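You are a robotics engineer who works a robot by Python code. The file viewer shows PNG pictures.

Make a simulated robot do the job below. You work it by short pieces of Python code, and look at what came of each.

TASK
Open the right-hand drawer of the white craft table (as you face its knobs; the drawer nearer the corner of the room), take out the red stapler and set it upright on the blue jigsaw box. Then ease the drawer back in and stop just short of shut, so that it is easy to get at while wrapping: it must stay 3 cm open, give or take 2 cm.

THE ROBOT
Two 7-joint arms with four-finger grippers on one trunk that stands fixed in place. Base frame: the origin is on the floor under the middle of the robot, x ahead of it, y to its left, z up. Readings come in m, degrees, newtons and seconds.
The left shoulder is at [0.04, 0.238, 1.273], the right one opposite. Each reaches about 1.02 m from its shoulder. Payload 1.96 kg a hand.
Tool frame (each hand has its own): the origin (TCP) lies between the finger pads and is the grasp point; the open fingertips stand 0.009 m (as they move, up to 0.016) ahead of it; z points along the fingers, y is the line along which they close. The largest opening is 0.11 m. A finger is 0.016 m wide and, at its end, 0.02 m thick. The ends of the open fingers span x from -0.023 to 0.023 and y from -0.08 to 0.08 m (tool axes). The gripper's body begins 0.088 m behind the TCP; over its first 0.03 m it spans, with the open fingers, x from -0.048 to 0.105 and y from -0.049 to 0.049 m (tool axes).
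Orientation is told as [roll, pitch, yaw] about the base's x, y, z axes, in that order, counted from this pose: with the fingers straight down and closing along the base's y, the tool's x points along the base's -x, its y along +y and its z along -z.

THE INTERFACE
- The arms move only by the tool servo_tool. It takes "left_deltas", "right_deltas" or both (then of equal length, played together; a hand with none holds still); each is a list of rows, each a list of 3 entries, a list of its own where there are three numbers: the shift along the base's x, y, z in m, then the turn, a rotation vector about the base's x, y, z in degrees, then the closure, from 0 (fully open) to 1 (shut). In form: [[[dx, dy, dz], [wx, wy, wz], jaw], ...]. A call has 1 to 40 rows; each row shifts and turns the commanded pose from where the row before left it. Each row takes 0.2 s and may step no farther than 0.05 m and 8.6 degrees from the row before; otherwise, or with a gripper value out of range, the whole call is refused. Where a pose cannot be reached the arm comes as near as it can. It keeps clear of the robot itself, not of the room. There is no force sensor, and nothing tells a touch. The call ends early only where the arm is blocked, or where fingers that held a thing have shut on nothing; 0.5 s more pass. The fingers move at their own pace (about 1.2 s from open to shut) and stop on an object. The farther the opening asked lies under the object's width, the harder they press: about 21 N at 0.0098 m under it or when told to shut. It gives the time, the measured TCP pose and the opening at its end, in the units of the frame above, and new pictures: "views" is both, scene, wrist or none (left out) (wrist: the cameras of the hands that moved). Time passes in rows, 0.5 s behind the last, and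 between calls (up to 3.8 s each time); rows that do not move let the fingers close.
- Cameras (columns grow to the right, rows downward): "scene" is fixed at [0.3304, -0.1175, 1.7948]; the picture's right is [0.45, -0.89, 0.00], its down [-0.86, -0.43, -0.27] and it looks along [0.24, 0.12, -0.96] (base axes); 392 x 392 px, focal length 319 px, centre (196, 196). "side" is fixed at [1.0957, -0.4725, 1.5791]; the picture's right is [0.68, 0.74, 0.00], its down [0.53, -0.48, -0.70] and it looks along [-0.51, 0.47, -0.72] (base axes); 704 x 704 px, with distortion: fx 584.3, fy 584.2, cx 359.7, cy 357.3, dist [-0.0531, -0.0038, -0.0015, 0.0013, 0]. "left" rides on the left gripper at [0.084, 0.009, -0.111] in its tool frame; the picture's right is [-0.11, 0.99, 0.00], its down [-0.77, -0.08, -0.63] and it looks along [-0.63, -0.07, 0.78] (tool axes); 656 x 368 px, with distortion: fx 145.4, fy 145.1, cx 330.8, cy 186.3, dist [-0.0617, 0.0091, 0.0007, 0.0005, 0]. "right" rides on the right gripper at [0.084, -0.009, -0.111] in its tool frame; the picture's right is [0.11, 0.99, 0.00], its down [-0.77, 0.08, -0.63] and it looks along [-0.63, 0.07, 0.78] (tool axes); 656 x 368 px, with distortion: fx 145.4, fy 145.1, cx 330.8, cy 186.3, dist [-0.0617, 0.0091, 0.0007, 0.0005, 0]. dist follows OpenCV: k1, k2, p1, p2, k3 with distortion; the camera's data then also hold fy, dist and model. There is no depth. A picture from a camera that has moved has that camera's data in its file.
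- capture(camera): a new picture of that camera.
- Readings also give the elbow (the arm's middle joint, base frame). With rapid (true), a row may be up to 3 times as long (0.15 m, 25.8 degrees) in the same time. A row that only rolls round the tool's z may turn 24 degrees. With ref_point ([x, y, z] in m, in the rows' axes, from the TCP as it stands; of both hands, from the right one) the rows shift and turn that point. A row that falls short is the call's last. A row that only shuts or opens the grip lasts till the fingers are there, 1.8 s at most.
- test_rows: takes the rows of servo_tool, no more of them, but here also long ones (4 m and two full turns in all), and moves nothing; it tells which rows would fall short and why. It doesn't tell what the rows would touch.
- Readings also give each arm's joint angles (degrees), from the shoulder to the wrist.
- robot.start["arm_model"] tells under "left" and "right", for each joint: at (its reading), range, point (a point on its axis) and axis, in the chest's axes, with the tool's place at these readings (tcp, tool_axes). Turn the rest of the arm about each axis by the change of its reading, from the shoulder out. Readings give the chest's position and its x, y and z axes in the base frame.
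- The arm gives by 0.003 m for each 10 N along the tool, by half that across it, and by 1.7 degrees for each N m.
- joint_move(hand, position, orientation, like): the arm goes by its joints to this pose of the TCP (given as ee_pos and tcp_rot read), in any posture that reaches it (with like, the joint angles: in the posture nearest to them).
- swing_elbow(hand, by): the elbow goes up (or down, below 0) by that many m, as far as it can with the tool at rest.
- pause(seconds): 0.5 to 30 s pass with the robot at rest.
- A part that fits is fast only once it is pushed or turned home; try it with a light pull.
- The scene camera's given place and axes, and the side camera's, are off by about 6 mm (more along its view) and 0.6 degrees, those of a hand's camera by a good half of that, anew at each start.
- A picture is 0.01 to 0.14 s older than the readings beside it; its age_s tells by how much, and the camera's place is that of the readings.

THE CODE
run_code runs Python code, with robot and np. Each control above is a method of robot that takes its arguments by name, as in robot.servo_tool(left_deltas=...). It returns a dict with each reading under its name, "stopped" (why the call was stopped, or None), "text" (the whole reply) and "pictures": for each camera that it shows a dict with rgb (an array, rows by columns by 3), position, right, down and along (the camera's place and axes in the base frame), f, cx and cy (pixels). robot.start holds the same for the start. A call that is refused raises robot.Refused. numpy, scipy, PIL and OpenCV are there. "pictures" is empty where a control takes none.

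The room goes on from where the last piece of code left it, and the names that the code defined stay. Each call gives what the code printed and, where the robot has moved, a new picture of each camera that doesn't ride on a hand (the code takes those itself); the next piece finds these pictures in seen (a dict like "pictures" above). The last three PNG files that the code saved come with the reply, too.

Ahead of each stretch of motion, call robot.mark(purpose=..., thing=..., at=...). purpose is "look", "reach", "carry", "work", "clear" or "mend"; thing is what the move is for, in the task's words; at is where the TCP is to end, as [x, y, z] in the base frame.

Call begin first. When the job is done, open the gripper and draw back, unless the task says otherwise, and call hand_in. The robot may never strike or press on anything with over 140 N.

Request:
begin()

```text
The code runs in /workdir/runs/start0.
time_s: 0.0
left_ee_pos: [0.5341, 0.2451, 0.9479]
left_tcp_rot: [0.0, 0.0, 4.5]
left_opening: 0.1099
left_joint angles: [64.5, 45.5, -69.8, 111.5, 115.3, -120.7, 107.6]
left_elbow: [0.348, 0.5306, 1.1404]
right_ee_pos: [0.6554, -0.1891, 0.9558]
right_tcp_rot: [0.0, 0.0, 4.5]
right_opening: 0.11
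right_joint angles: [70.9, 30.8, -71.8, 86.1, 113.6, -119.4, 87.8]
right_elbow: [0.4197, -0.4377, 1.1523]
chest position: [-0.0003, 0.0003, 1.2741]
chest axes: [[1.0, 0.0, 0.0], [0.0, 1.0, 0.0], [0.0, 0.0, 1.0]]
at 0 s; pictures: scene, side
```

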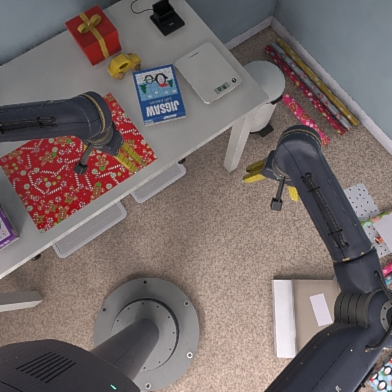

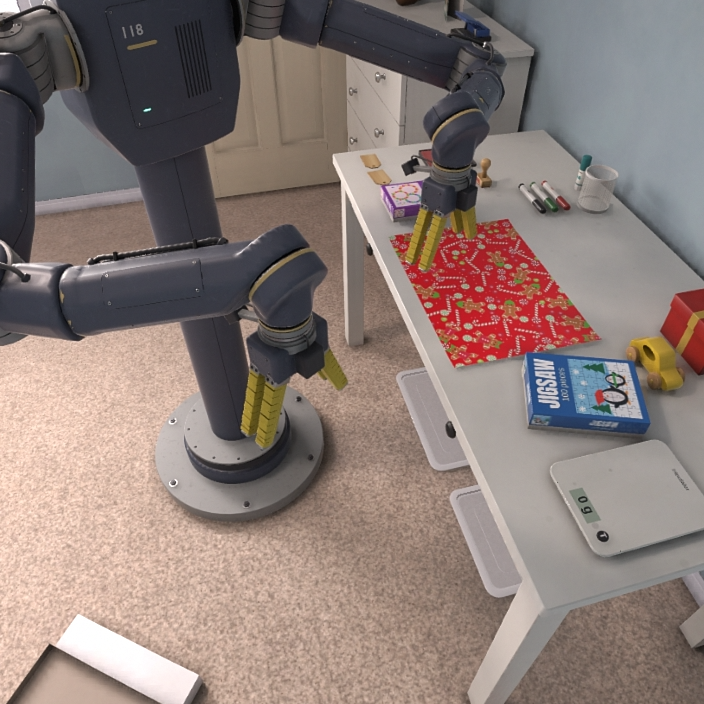

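```python
import numpy as np, cv2
from PIL import Image
print(robot.start.keys())
print(robot.start['arm_model'])
P={}
for c in ['scene','side','left','right']:
    r=robot.capture(camera=c)
    P[c]=r['pictures'][c]
    print(c,{k:v for k,v in P[c].items() if k!='rgb'})
def save(p,name,s=2,box=None):
    im=Image.fromarray(p['rgb'])
    if box: im=im.crop(box)
    im=im.resize((int(im.width*s),int(im.height*s)),Image.LANCZOS); im.save(name)
save(P['scene'],'scene0.png',3)
save(P['left'],'left0.png',2)
save(P['right'],'right0.png',2)
```

```text
dict_keys(['stopped', 'text', 'time_s', 'left_ee_pos', 'left_tcp_rot', 'left_opening', 'left_joint angles', 'left_elbow', 'right_ee_pos', 'right_tcp_rot', 'right_opening', 'right_joint angles', 'right_elbow', 'chest position', 'chest axes', 'pictures', 'arm_model'])
{'left': {'at': [64.52, 45.45, -69.83, 111.5, 115.32, -120.65, 107.64], 'range': [[-66.0, 170.0], [-23.0, 147.0], [-147.0, 147.0], [2.0, 144.0], [-164.0, 164.0], [-164.0, 164.0], [-172.0, 172.0]], 'point': [[0.04, 0.1611, 0.0], [0.04, 0.2383, 0.0], [0.1241, 0.3329, -0.0401], [0.3451, 0.5319, -0.1328], [0.4251, 0.4498, -0.1272], [0.5344, 0.2457, -0.0963], [0.5344, 0.2457, -0.1513]], 'axis': [[0.0, -1.0, 0.0], [0.4303, 0.0, 0.9027], [-0.6333, -0.7127, 0.3018], [-0.182, -0.2419, -0.9531], [-0.4678, 0.8739, -0.1324], [-0.8436, 0.1966, 0.4998], [-0.0004, 0.0001, 1.0]], 'slides': [False, False, False, False, False, False, False], 'tcp': [0.5345, 0.2457, -0.3242], 'tool_axes': [[-0.9969, -0.0788, -0.0004], [-0.0788, 0.9969, -0.0002], [0.0004, -0.0001, -1.0]]}, 'right': {'at': [70.95, 30.77, -71.75, 86.11, 113.62, -119.4, 87.8], 'range': [[-66.0, 170.0], [-23.0, 147.0], [-147.0, 147.0], [2.0, 144.0], [-164.0, 164.0], [-164.0, 164.0], [-172.0, 172.0]], 'point': [[0.04, -0.1611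, 0.0], [0.04, -0.2383, 0.0], [0.1478, -0.3062, -0.0372], [0.418, -0.4377, -0.1196], [0.5111, -0.3708, -0.1162], [0.6549, -0.1887, -0.0886], [0.6549, -0.1887, -0.1436]], 'axis': [[0.0, -1.0, 0.0], [-0.3264, 0.0, -0.9452], [0.8122, -0.5116, -0.2805], [0.1586, -0.269, 0.95], [0.6153, 0.7794, 0.118], [0.8654, 0.0343, -0.4999], [0.0003, -0.0001, -1.0]], 'slides': [False, False, False, False, False, False, False], 'tcp': [0.6549, -0.1887, -0.3164], 'tool_axes': [[-0.997, -0.078, -0.0003], [-0.078, 0.997, -0.0001], [0.0003, -0.0001, -1.0]]}}
scene {'position': array([ 0.3304, -0.1175,  1.7948]), 'right': array([ 0.4467, -0.8947,  0.    ]), 'down': array([-0.8624, -0.4306, -0.2661]), 'along': array([ 0.238 ,  0.1188, -0.964 ]), 'f': 319.3, 'cx': 196.0, 'cy': 196.0, 'age_s': 0.091}
side {'position': array([ 1.0957, -0.4725,  1.5791]), 'right': array([0.6764, 0.7366, 0.    ]), 'down': array([ 0.5271, -0.484 , -0.6985]), 'along': array([-0.5145,  0.4724, -0.7156]), 'f': 584.3, 'cx': 359.7, 'cy': 357.3, 'fy': 584.2, 'dist': array([-0.0531, -0.0038, -0.0015,  0.0013,  0.    ]), 'model': 'radial', 'age_s': 0.069}
left {'position': array([0.451 , 0.2473, 1.0601]), 'right': array([2.740e-02, 9.996e-01, 5.000e-04]), 'down': array([ 0.7754, -0.0216,  0.6312]), 'along': array([ 0.631 , -0.0169, -0.7757]), 'f': 145.4, 'cx': 330.8, 'cy': 186.3, 'fy': 145.1, 'dist': array([-0.0617,  0.0091,  0.0007,  0.0005,  0.    ]), 'model': 'radial', 'age_s': 0.036}
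right {'position': array([ 0.5705, -0.2029,  1.0676]), 'right': array([-0.1847,  0.9828, -0.0016]), 'down': array([0.7632, 0.1444, 0.6297]), 'along': array([ 0.6191,  0.115 , -0.7768]), 'f': 145.4, 'cx': 330.8, 'cy': 186.3, 'fy': 145.1, 'dist': array([-0.0617,  0.0091,  0.0007,  0.0005,  0.    ]), 'model': 'radial', 'age_s': 0.021}
at 0 s; pictures: scene0.png, left0.png, right0.png
```

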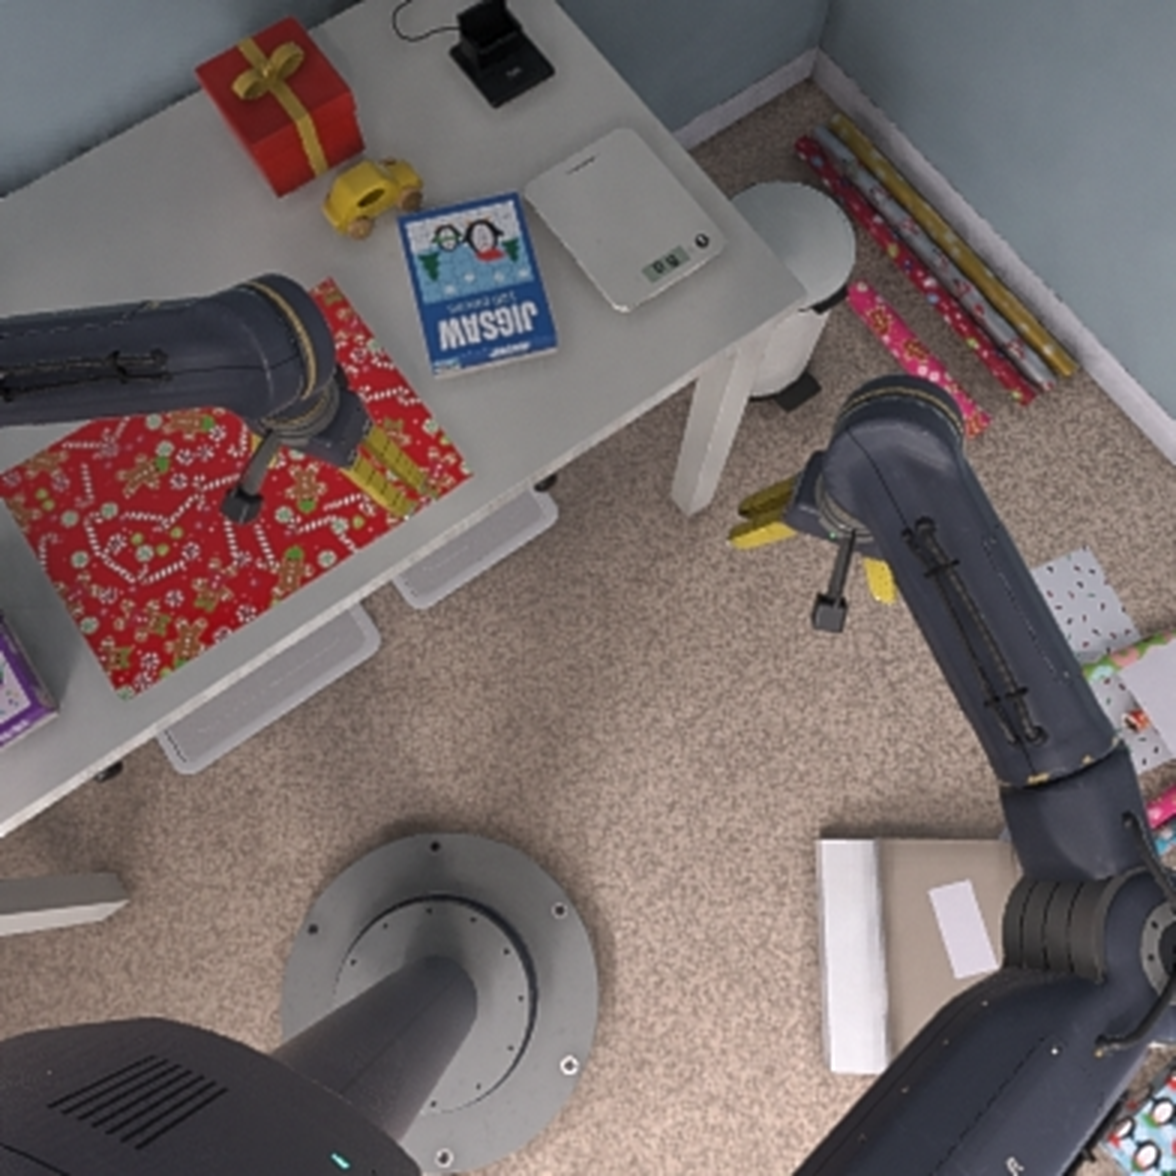

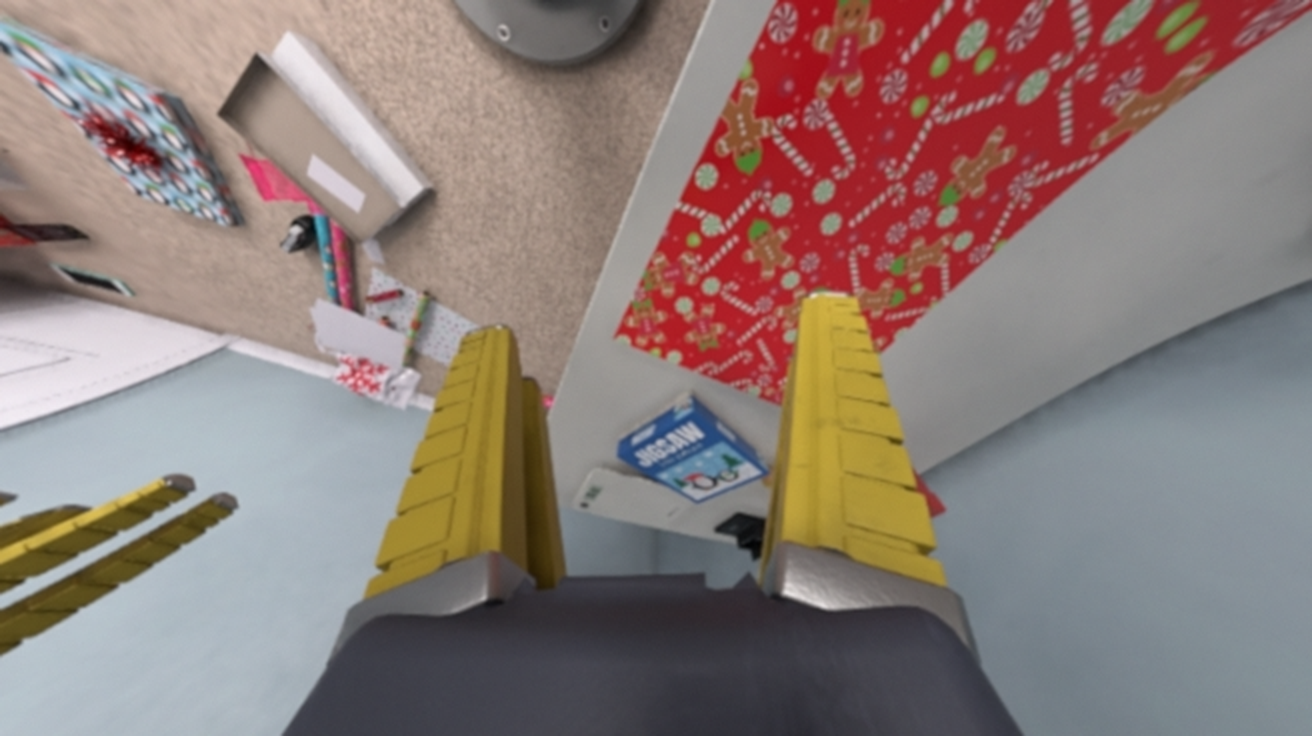

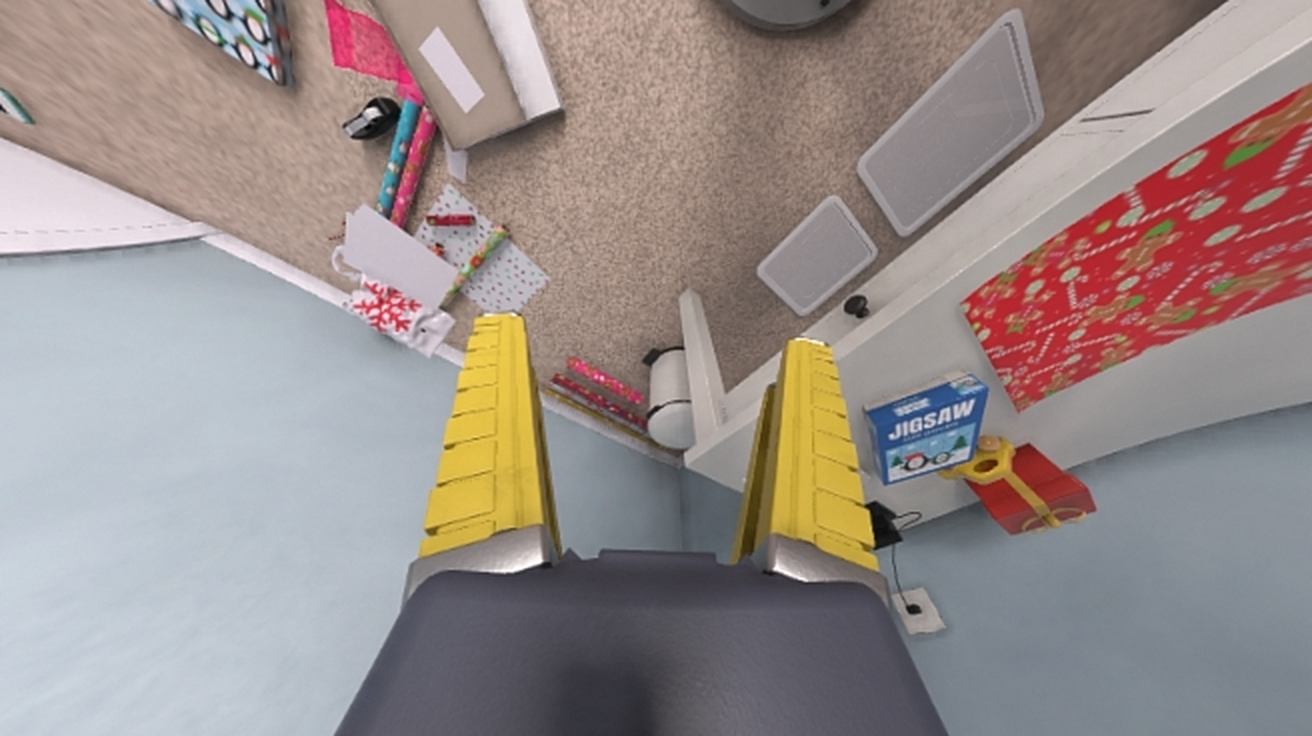

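```python
from PIL import ImageDraw
def Kof(p): return np.array([[p['f'],0,p['cx']],[0,p.get('fy',p['f']),p['cy']],[0,0,1.]])
def Rof(p): return np.stack([p['right'],p['down'],p['along']],1)
def ray(p,uv):
    d=p.get('dist',np.zeros(5))
    xy=cv2.undistortPointsIter(np.array([[uv]],float),Kof(p),np.array(d,float),None,None,(cv2.TERM_CRITERIA_COUNT|cv2.TERM_CRITERIA_EPS,200,1e-10))[0,0]
    v=Rof(p)@np.array([xy[0],xy[1],1]); return np.array(p['position']),v/np.linalg.norm(v)
def proj(p,X):
    X=np.atleast_2d(X).astype(float)
    Xc=(X-p['position'])@Rof(p)
    uv,_=cv2.projectPoints(Xc,np.zeros(3),np.zeros(3),Kof(p),np.array(p.get('dist',np.zeros(5)),float))
    return uv[:,0]
def onz(p,uv,z):
    o,v=ray(p,uv); return o+v*(z-o[2])/v[2]
def tri(*obs):
    A=np.zeros((3,3));b=np.zeros(3);rs=[ray(p,uv) for p,uv in obs]
    for o,v in rs:
        M=np.eye(3)-np.outer(v,v);A+=M;b+=M@o
    X=np.linalg.solve(A,b)
    return X,[round(float(np.linalg.norm(np.cross(X-o,v))),4) for o,v in rs]
def crop(p,box,name,s=6,step=10,pts=None,gain=1):
    a=p['rgb']
    if gain!=1: a=np.clip(a.astype(float)*gain,0,255).astype(np.uint8)
    im=Image.fromarray(a).crop(box); im=im.resize((im.width*s,im.height*s),Image.BICUBIC)
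    d=ImageDraw.Draw(im)
    for x in range((box[0]//step+1)*step,box[2],step):
        X=(x-box[0]+.5)*s; d.line([X,0,X,8],fill=(255,255,0)); d.text((X-8,9),str(x),fill=(0,255,0))
    for y in range((box[1]//step+1)*step,box[3],step):
        Y=(y-box[1]+.5)*s; d.line([0,Y,8,Y],fill=(255,255,0)); d.text((10,Y-5),str(y),fill=(0,255,0))
    if pts is not None:
        for u,v in pts:
            X=(u-box[0]+.5)*s;Y=(v-box[1]+.5)*s
            d.ellipse([X-2.5,Y-2.5,X+2.5,Y+2.5],outline=(0,255,255))
    im.save(name)
np.set_printoptions(precision=4,suppress=True)
crop(P['side'],(400,320,704,704),'a.png',3,20)
crop(P['right'],(330,20,620,260),'b.png',4,20)
crop(P['scene'],(120,50,290,190),'c.png',7)
```

```text
at 0 s; pictures: a.png, b.png, c.png
```

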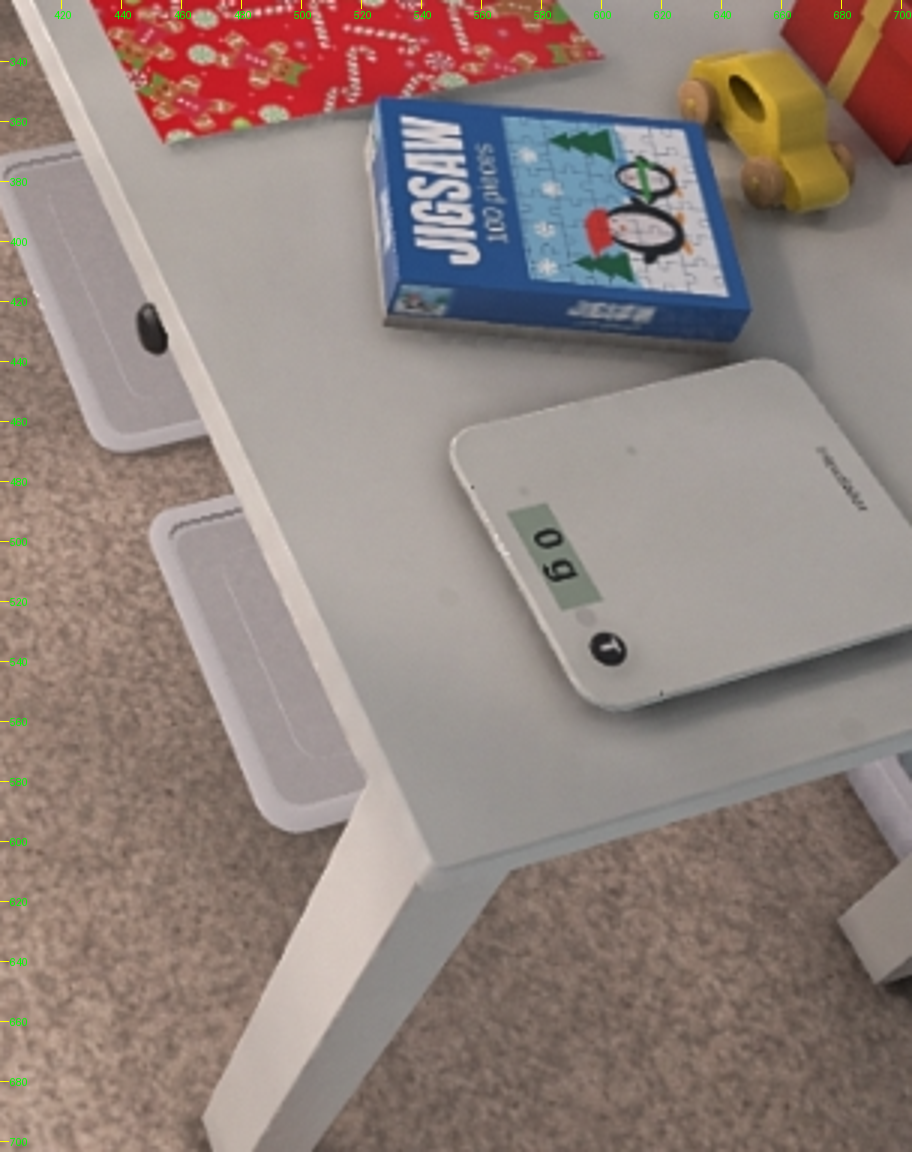

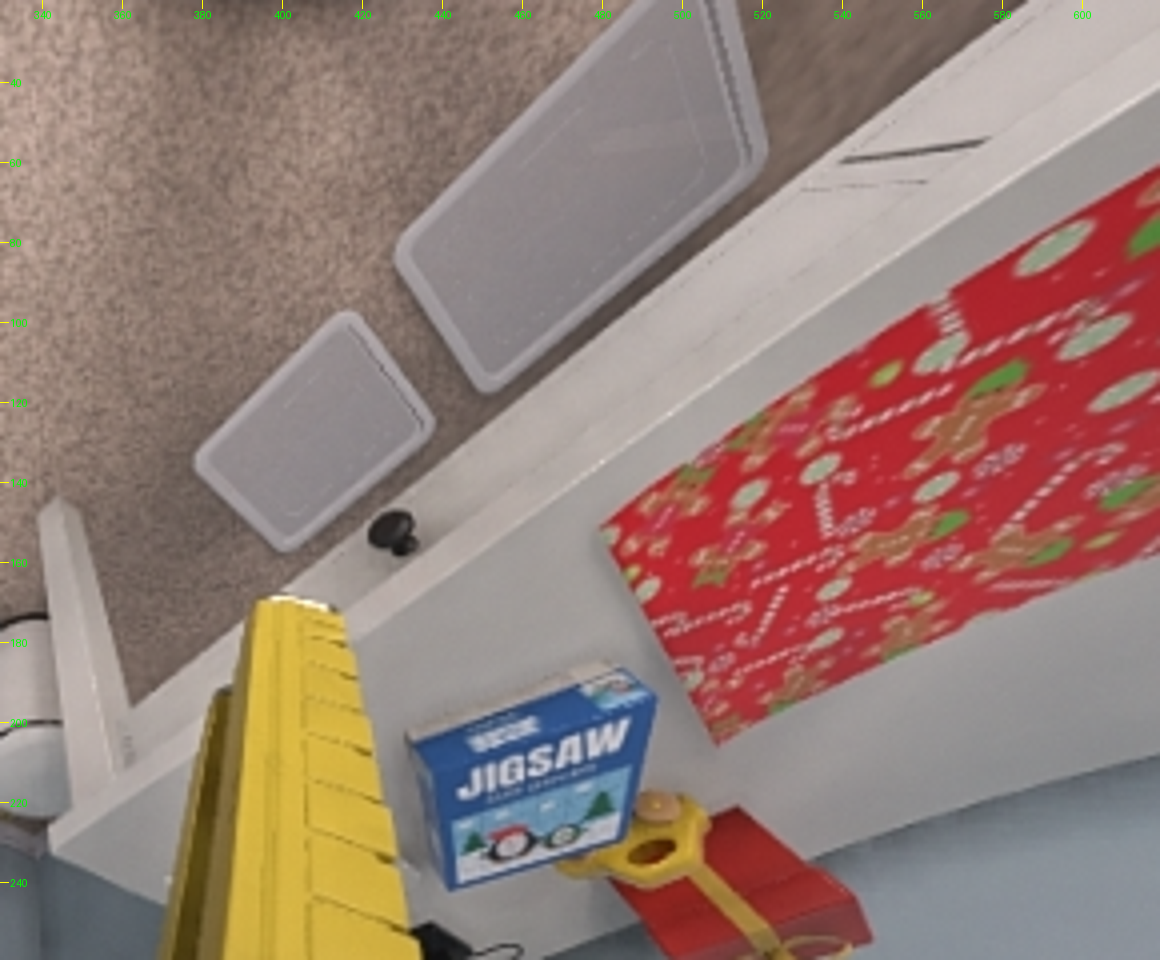

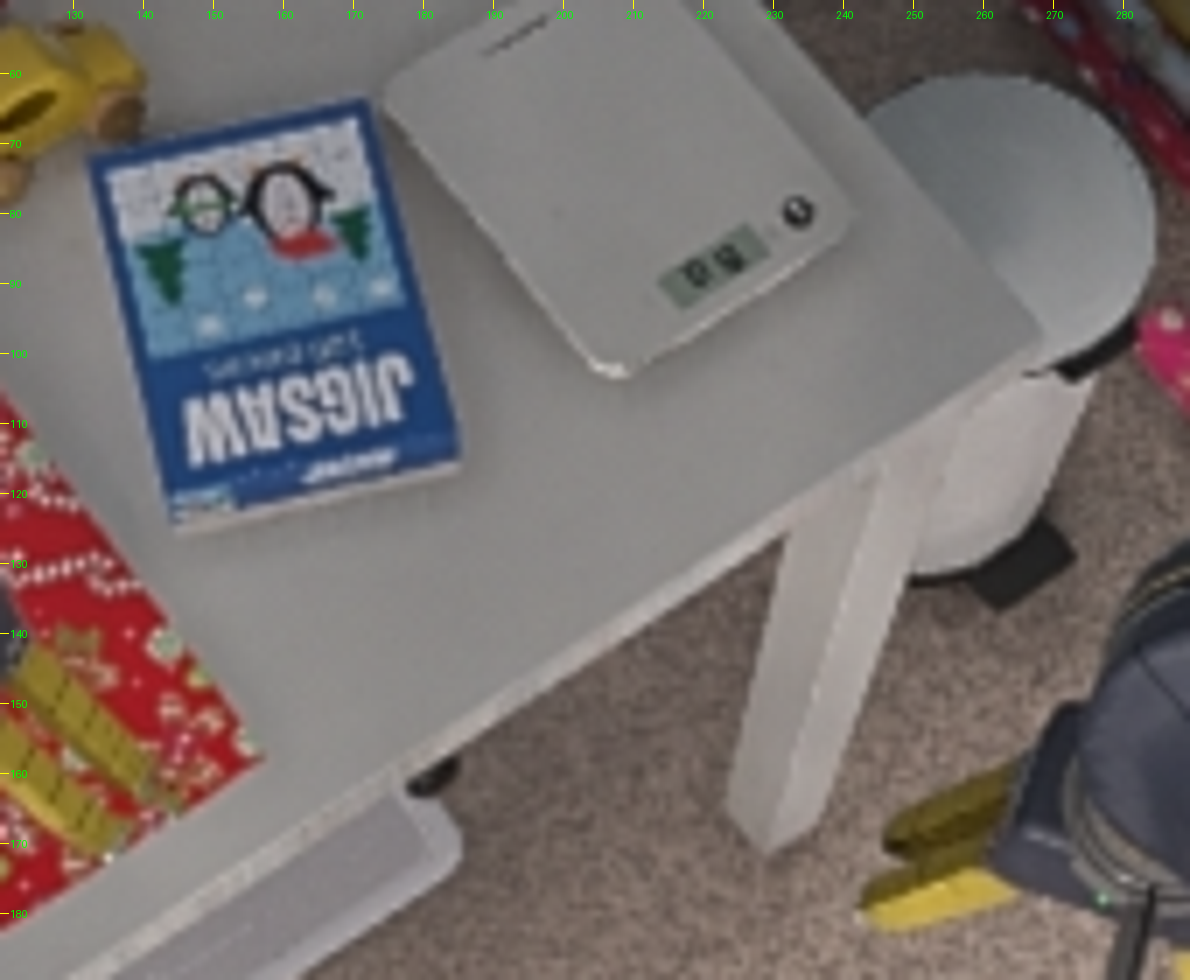

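```python
S,D,L,R=P['scene'],P['side'],P['left'],P['right']
obs={
'paperA':[(D,(455.2,368.2)),(R,(479,151.2)),(S,(157.4,158.1)),(L,(306,168))],
'paperB':[(D,(601.2,338.8)),(R,(509,206)),(S,(109.5,92.5))],
'corner':[(D,(543.5,608.8)),(R,(341.5,232)),(S,(268.8,97.8))],
'J1':[(D,(525.5,351.8)),(R,(493.8,193.8)),(S,(143.1,119.5))],
'J2':[(D,(530.2,413.8)),(S,(185.2,111.2))],
'J3':[(D,(650.2,422.2)),(R,(441.8,242.2)),(S,(171.9,63.4))],
'J4':[(D,(633.8,360.2)),(R,(484.5,230.2)),(S,(131.8,71.9))],
'knob':[(D,(450.8,429)),(R,(427.3,152)),(S,(181,159.5))],
'paperC':[(D,(390.5,236.5)),(S,(41,232.5))],
'knobL':[(D,(369.5,250)),(S,(35.5,255.5))],
}
for k,o in obs.items(): print(k,*tri(*o))
crop(R,(405,130,455,175),'a.png',20,5)
crop(D,(320,130,480,300),'b.png',6,10)
crop(R,(500,0,656,100),'c.png',7,10)
```

```text
paperA [0.6466 0.187  0.7514] [0.0037, 0.0036, 0.0073, 0.0081]
paperB [0.7995 0.478  0.7476] [0.0028, 0.0036, 0.0038]
corner [ 1.0438 -0.0676  0.7473] [0.0034, 0.0054, 0.0074]
J1 [0.7369 0.2907 0.7914] [0.0042, 0.0047, 0.0069]
J2 [0.8324 0.173  0.7964] [0.0044, 0.0044]
J3 [0.9859 0.3087 0.7913] [0.0035, 0.0043, 0.0052]
J4 [0.8905 0.423  0.7903] [0.0043, 0.0051, 0.0042]
knob [0.7067 0.1313 0.6628] [0.004, 0.0061, 0.0081]
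paperC [0.2495 0.4079 0.7573] [0.0003, 0.0003]
knobL [0.1652 0.4217 0.6681] [0.0036, 0.0036]
at 0 s; pictures: a.png, b.png, c.png
```

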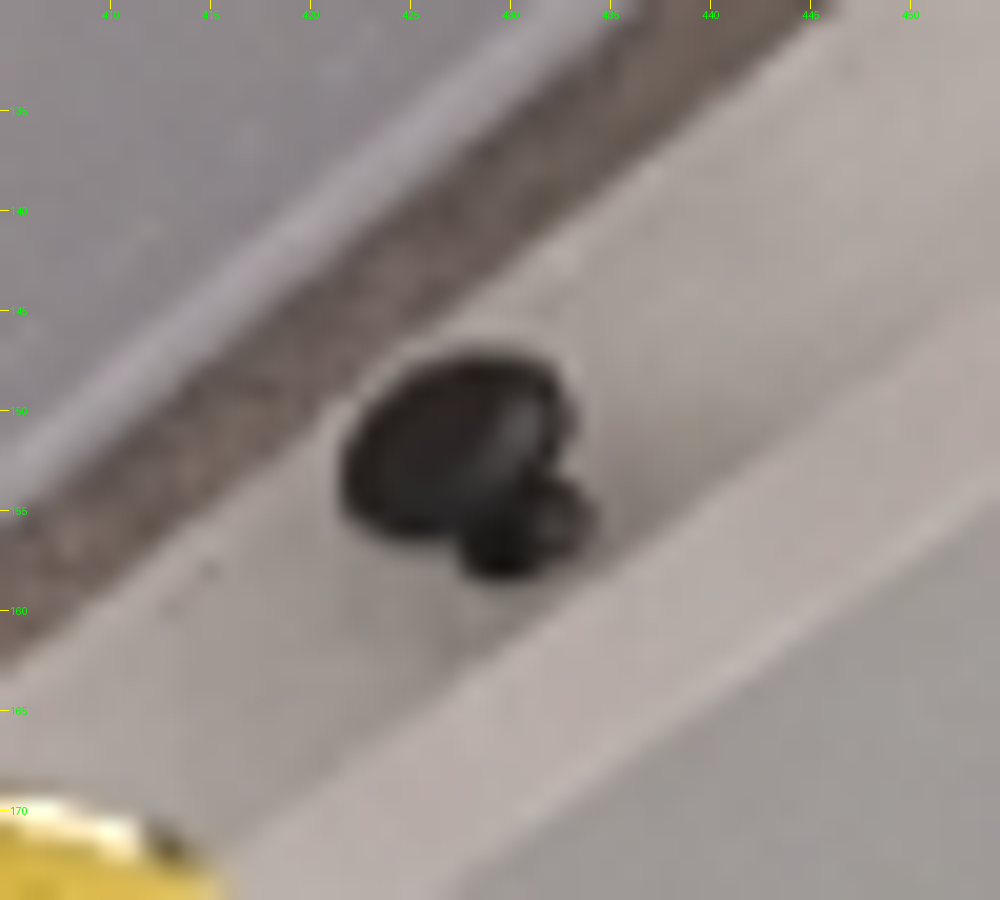

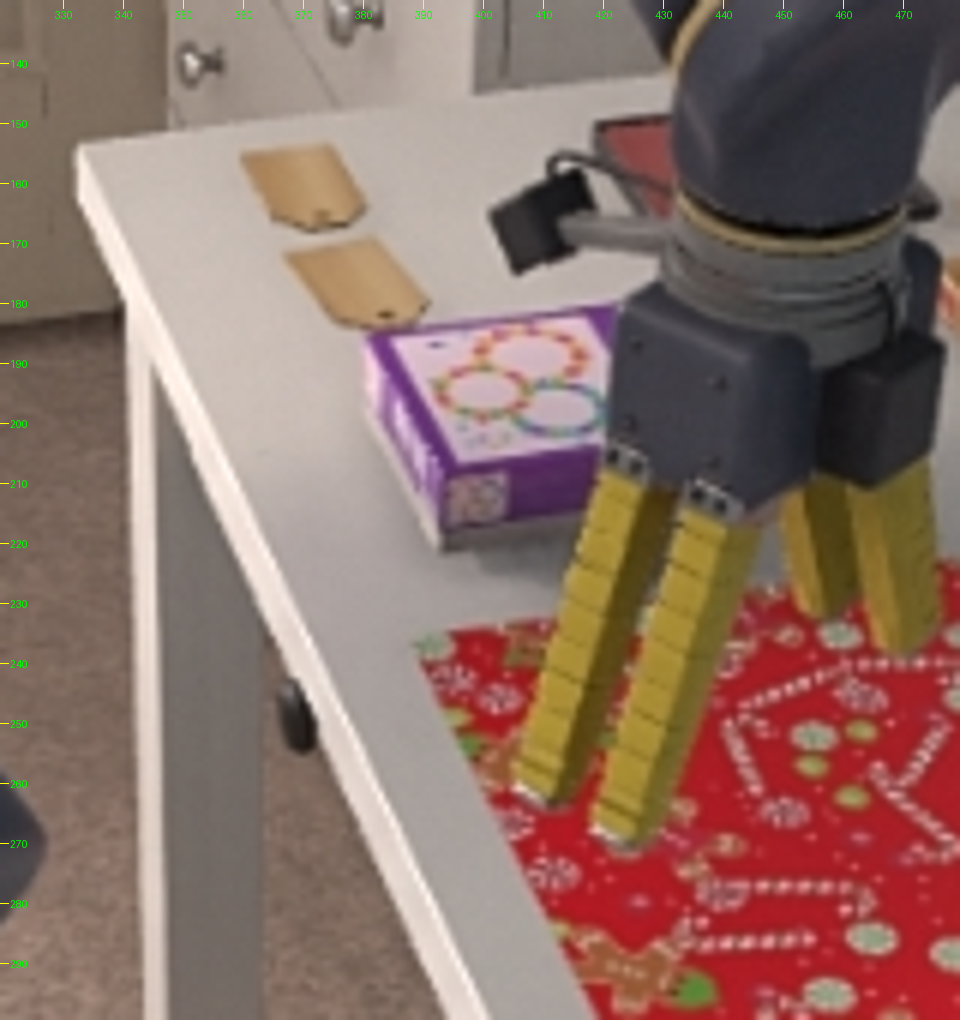

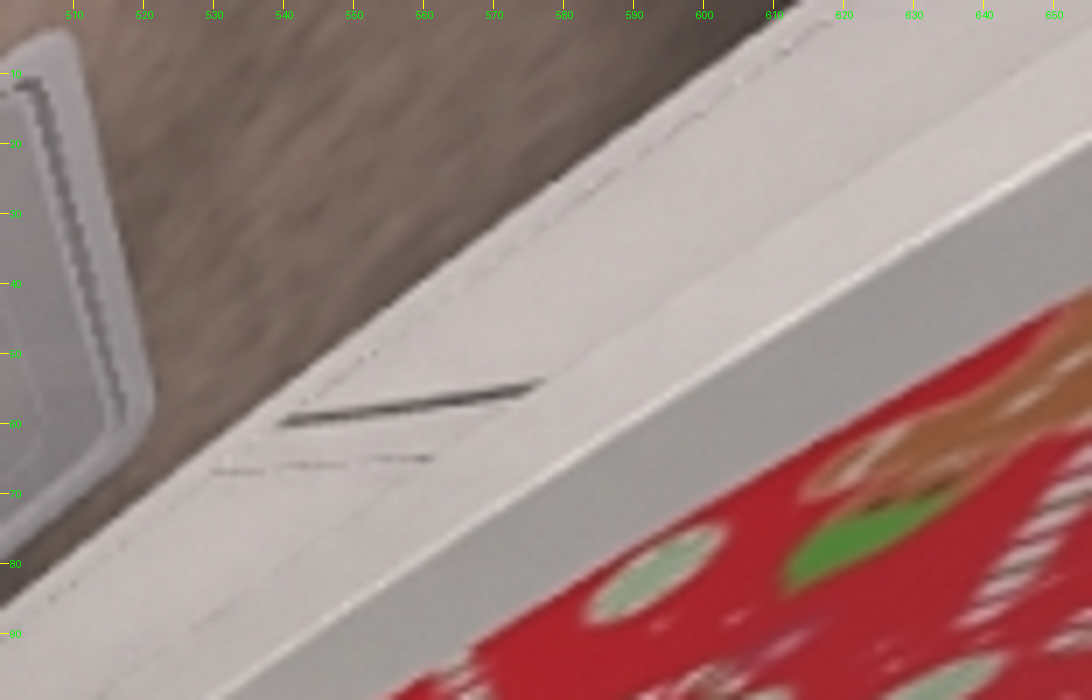

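```python
from scipy.spatial.transform import Rotation as Rot
from scipy.optimize import least_squares
def rect(p,o,ex,ey,nx,ny,res):
    gx,gy=np.meshgrid(np.arange(nx),np.arange(ny))
    X=np.array(o)+res*(gx[...,None]*np.array(ex)+gy[...,None]*np.array(ey))
    Xc=(X.reshape(-1,3)-p['position'])@Rof(p)
    x=Xc[:,0]/Xc[:,2];y=Xc[:,1]/Xc[:,2];k1,k2,p1,p2,_=p.get('dist',np.zeros(5));r2=x*x+y*y
    g=1+k1*r2+k2*r2*r2
    xd=x*g+2*p1*x*y+p2*(r2+2*x*x); yd=y*g+p1*(r2+2*y*y)+2*p2*x*y
    u=p['f']*xd+p['cx'];v=p.get('fy',p['f'])*yd+p['cy'];u[Xc[:,2]<=0]=-10
    return cv2.remap(p['rgb'],u.reshape(ny,nx).astype(np.float32),v.reshape(ny,nx).astype(np.float32),cv2.INTER_CUBIC)
th=np.radians(-28.5); e=np.array([np.cos(th),np.sin(th),0]); a=np.array([-np.sin(th),np.cos(th),0])
o=np.array([0.2495,0.4079,0.75])-0.05*e+0.40*a
ims={k:rect(P[k],o,e,-a,1050,520,0.001) for k in P}
Image.fromarray(np.vstack([np.hstack([ims['scene'],ims['side']]),np.hstack([ims['left'],ims['right']])])).save('a.png')
crop(D,(230,300,360,460),'b.png',7,10,gain=1.3)
```

```text
at 0 s; pictures: b.png
```

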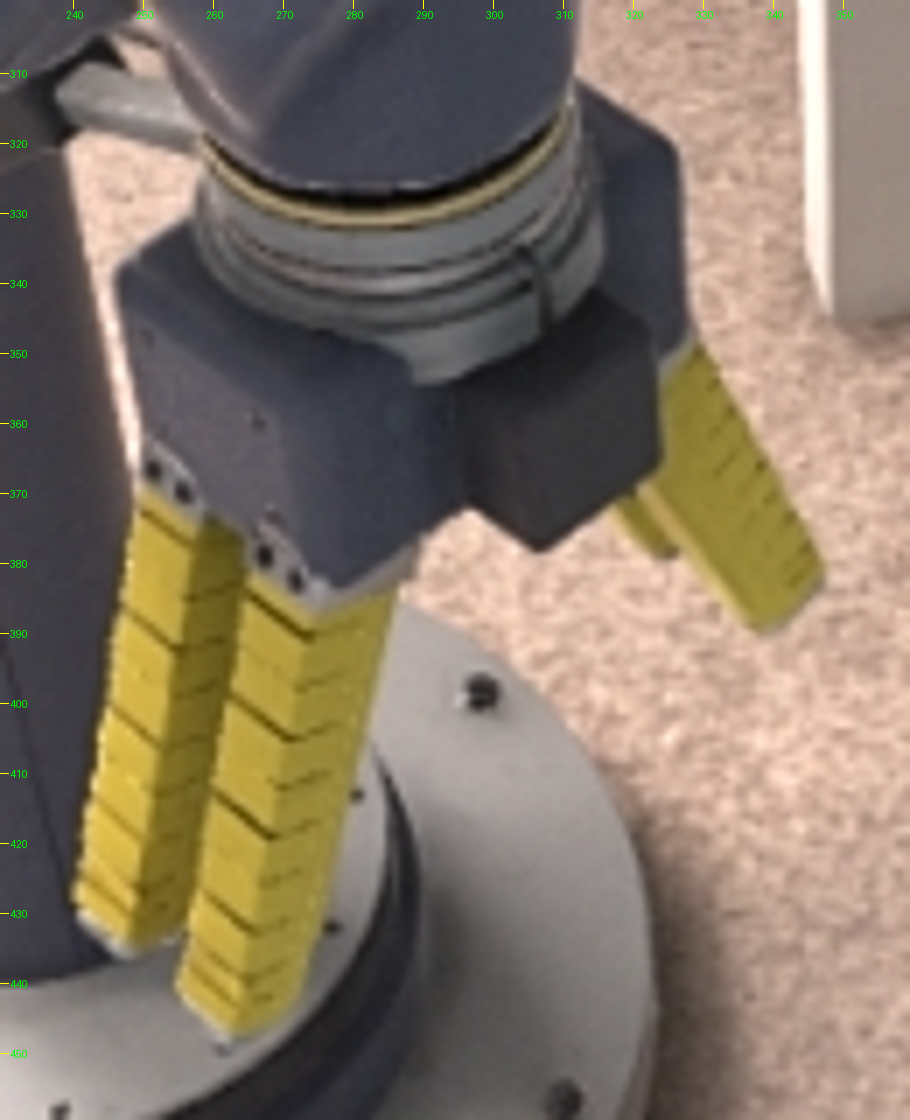

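View /workdir/runs/start0/a.png

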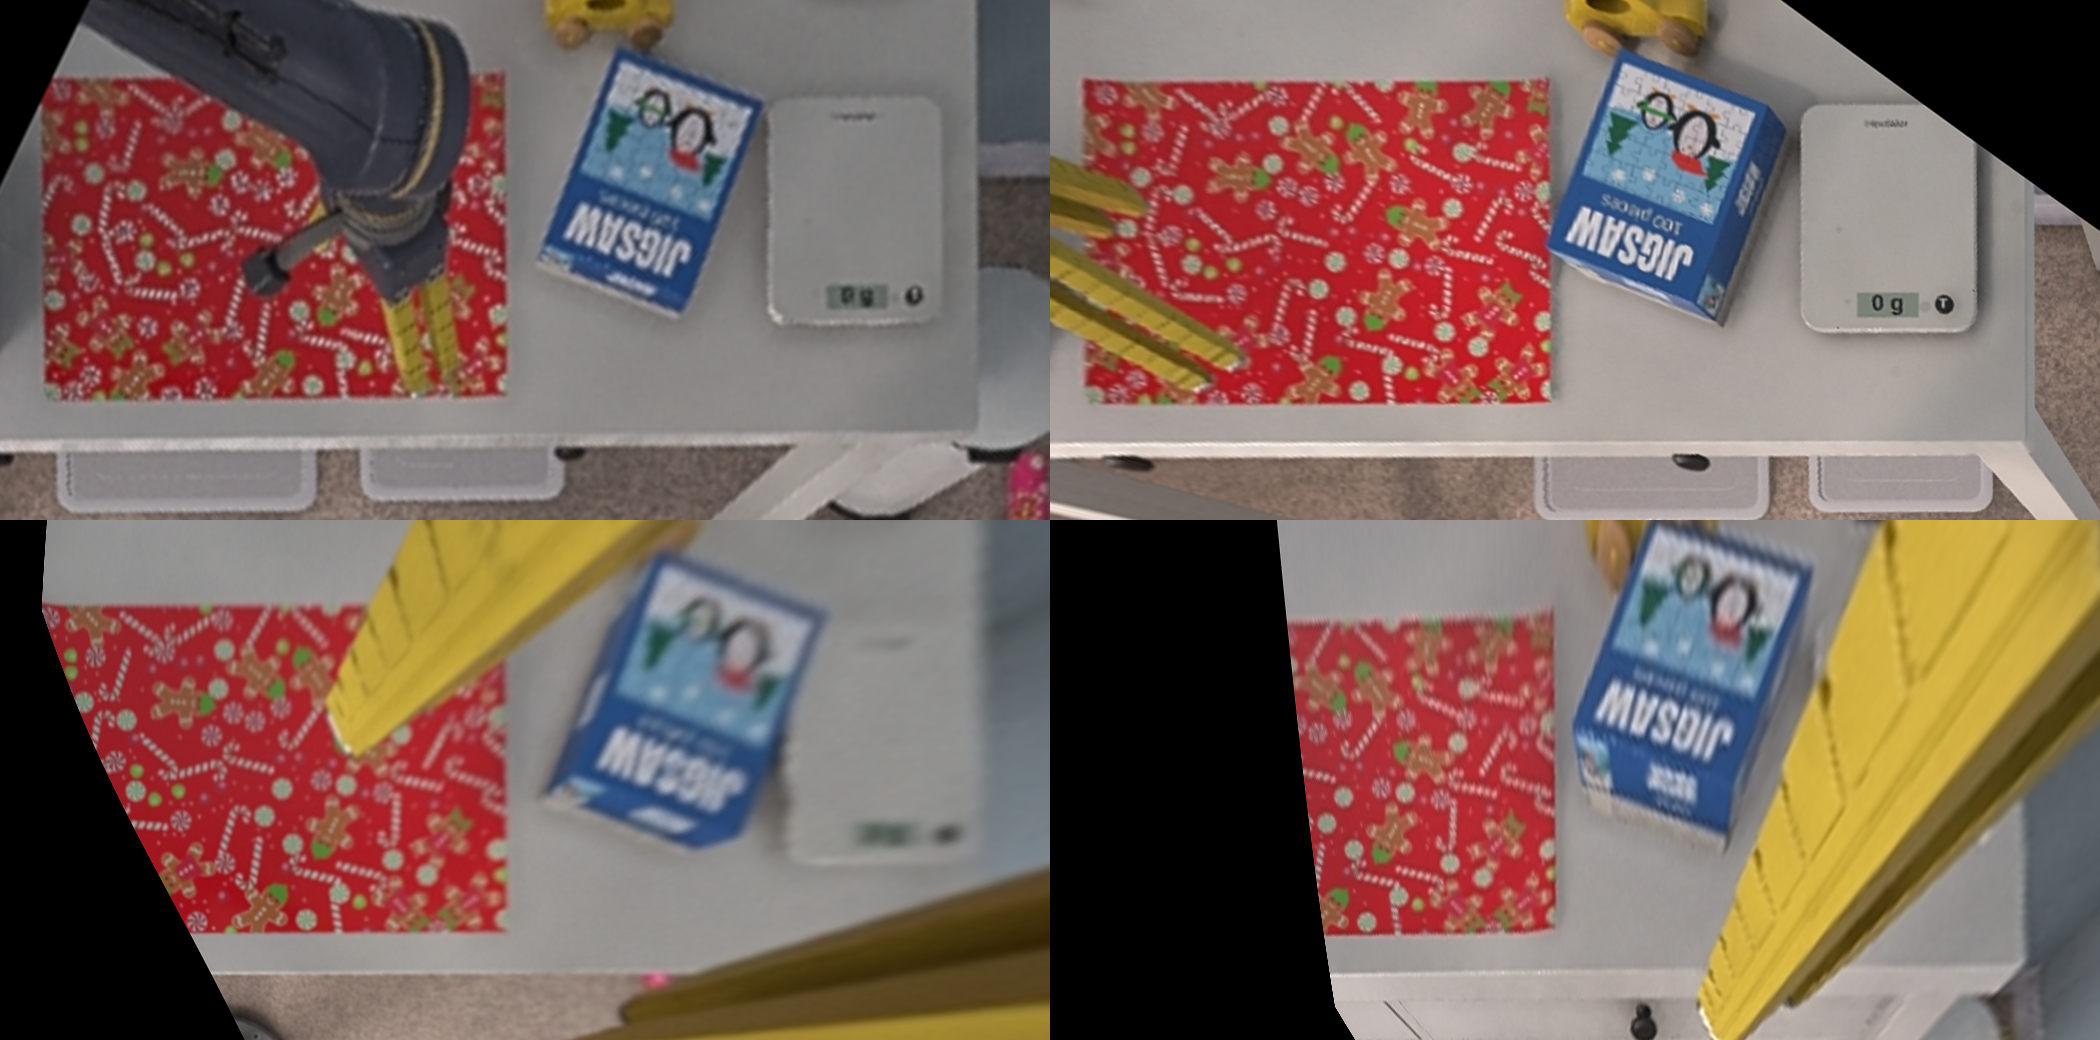

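```python
def g(im): return cv2.GaussianBlur(im[...,1].astype(np.float32),(0,0),1.5)
def match(ref,im,x,y,h=22,s=30):
    if x-h-s<0 or y-h-s<0: return None
    T=ref[y-h:y+h+1,x-h:x+h+1];W=im[y-h-s:y+h+s+1,x-h-s:x+h+s+1]
    c=cv2.matchTemplate(W,T,cv2.TM_CCOEFF_NORMED);_,m,_,(i,j)=cv2.minMaxLoc(c)
    if m<0.88 or i in(0,c.shape[1]-1) or j in (0,c.shape[0]-1): return None
    di=0.5*(c[j,i-1]-c[j,i+1])/(c[j,i-1]-2*c[j,i]+c[j,i+1]);dj=0.5*(c[j-1,i]-c[j+1,i])/(c[j-1,i]-2*c[j,i]+c[j+1,i])
    return x+i+di-s,y+j+dj-s
tracks=[]
G={k:g(ims[k]) for k in ims}
for x in range(70,490,35):
  for y in range(100,400,35):
    t={'side':proj(D,o+0.001*(x*e-y*a))[0]}
    for k in ['scene','left','right']:
        m=match(G['side'],G[k],x,y)
        if m: t[k]=proj(P[k],o+0.001*(m[0]*e-m[1]*a))[0]
    if len(t)>1: tracks.append(('T',t))
o2=o+[0,0,0.042]
G2={k:g(rect(P[k],o2,e,-a,1050,520,0.001)) for k in P}
cb=np.array([0.861,0.299,0.792])
for d1 in (-0.035,0.035):
  for d2 in (-0.06,0,0.06):
    X=cb+d1*np.array([0.635,-0.772,0])+d2*np.array([0.76,0.65,0])
    x=int((X-o2)@e*1000);y=int(-(X-o2)@a*1000)
    t={'side':proj(D,o2+0.001*(x*e-y*a))[0]}
    for k in ['scene','left','right']:
        m=match(G2['side'],G2[k],x,y,h=26,s=35)
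        if m: t[k]=proj(P[k],o2+0.001*(m[0]*e-m[1]*a))[0]
    if len(t)>1: tracks.append(('B',t))
tracks.append(('F',{'side':np.array((543.5,608.8)),'right':np.array((341.5,232)),'scene':np.array((268.8,97.8))}))
# floor matches
of=np.array([-0.3,0.4,0.0])
F={k:rect(P[k],of,[1,0,0],[0,-1,0],700,700,0.0025) for k in P}
Image.fromarray(np.vstack([np.hstack([F['scene'],F['side']]),np.hstack([F['left'],F['right']])])).save('b.png')
print(len(tracks),{k:sum(k in t for _,t in tracks) for k in P},[list(t) for c,t in tracks if c=='B'])
def adj(p,x):
    q=dict(p);R0=Rof(p);U,_,Vt=np.linalg.svd(R0);R0=U@Vt
    Rn=R0@Rot.from_rotvec(x[3:6]).as_matrix()
    q['position']=np.array(p['position'])+R0@x[:3];q['right'],q['down'],q['along']=Rn.T;return q
names=['scene','side','left','right']
def BA(tracks):
    X0=np.array([tri(*[(P[k],uv) for k,uv in t.items()])[0] for _,t in tracks])
    def res(v):
        C={k:adj(P[k],v[6*i:6*i+6]) for i,k in enumerate(names)};zt,zb=v[24:26];X=v[26:].reshape(-1,3);r=[]
        for i,k in enumerate(names):
            sc=1 if i<2 else 0.55
            r+=list(v[6*i:6*i+3]/(np.array([0.004,0.004,0.006])*sc))+list(v[6*i+3:6*i+6]/np.radians(0.4*sc))
            idx=[j for j,(c,t) in enumerate(tracks) if k in t]
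            r+=list(((proj(C[k],X[idx])-np.array([tracks[j][1][k] for j in idx]))/0.4).ravel())
        for j,(c,t) in enumerate(tracks):
            if c=='T': r.append((X[j,2]-zt)/0.001)
            if c=='B': r.append((X[j,2]-zb)/0.0003)
            if c=='G': r.append((X[j,2])/0.002)
        return np.array(r)
    s=least_squares(res,np.r_[np.zeros(24),0.75,0.792,X0.ravel()],x_scale=0.003)
    return s
s=BA(tracks);print(s.cost,len(s.fun),s.x[24:26]);
CAL={k:s.x[6*i:6*i+6] for i,k in enumerate(names)}
for k in names: print(k,CAL[k][:3],np.degrees(CAL[k][3:]))
```

```text
105 {'scene': 48, 'side': 105, 'left': 84, 'right': 67} [['side', 'scene', 'left', 'right'], ['side', 'scene', 'left', 'right'], ['side', 'scene', 'left', 'right'], ['side', 'scene', 'left', 'right'], ['side', 'scene', 'left', 'right'], ['side', 'scene', 'left', 'right']]
5132.224608176386 736 [0.7584 0.8044]
scene [ 0.0095 -0.0001 -0.001 ] [-0.552  -0.2496  0.0885]
side [-0.0003  0.0061  0.0227] [ 0.538  -0.1157 -0.0382]
left [-0.0041  0.0058  0.0029] [ 0.111   0.2848 -0.2601]
right [ 0.0074 -0.0031 -0.0077] [-0.8242 -0.1402  0.1243]
at 0 s; pictures: b.png
```

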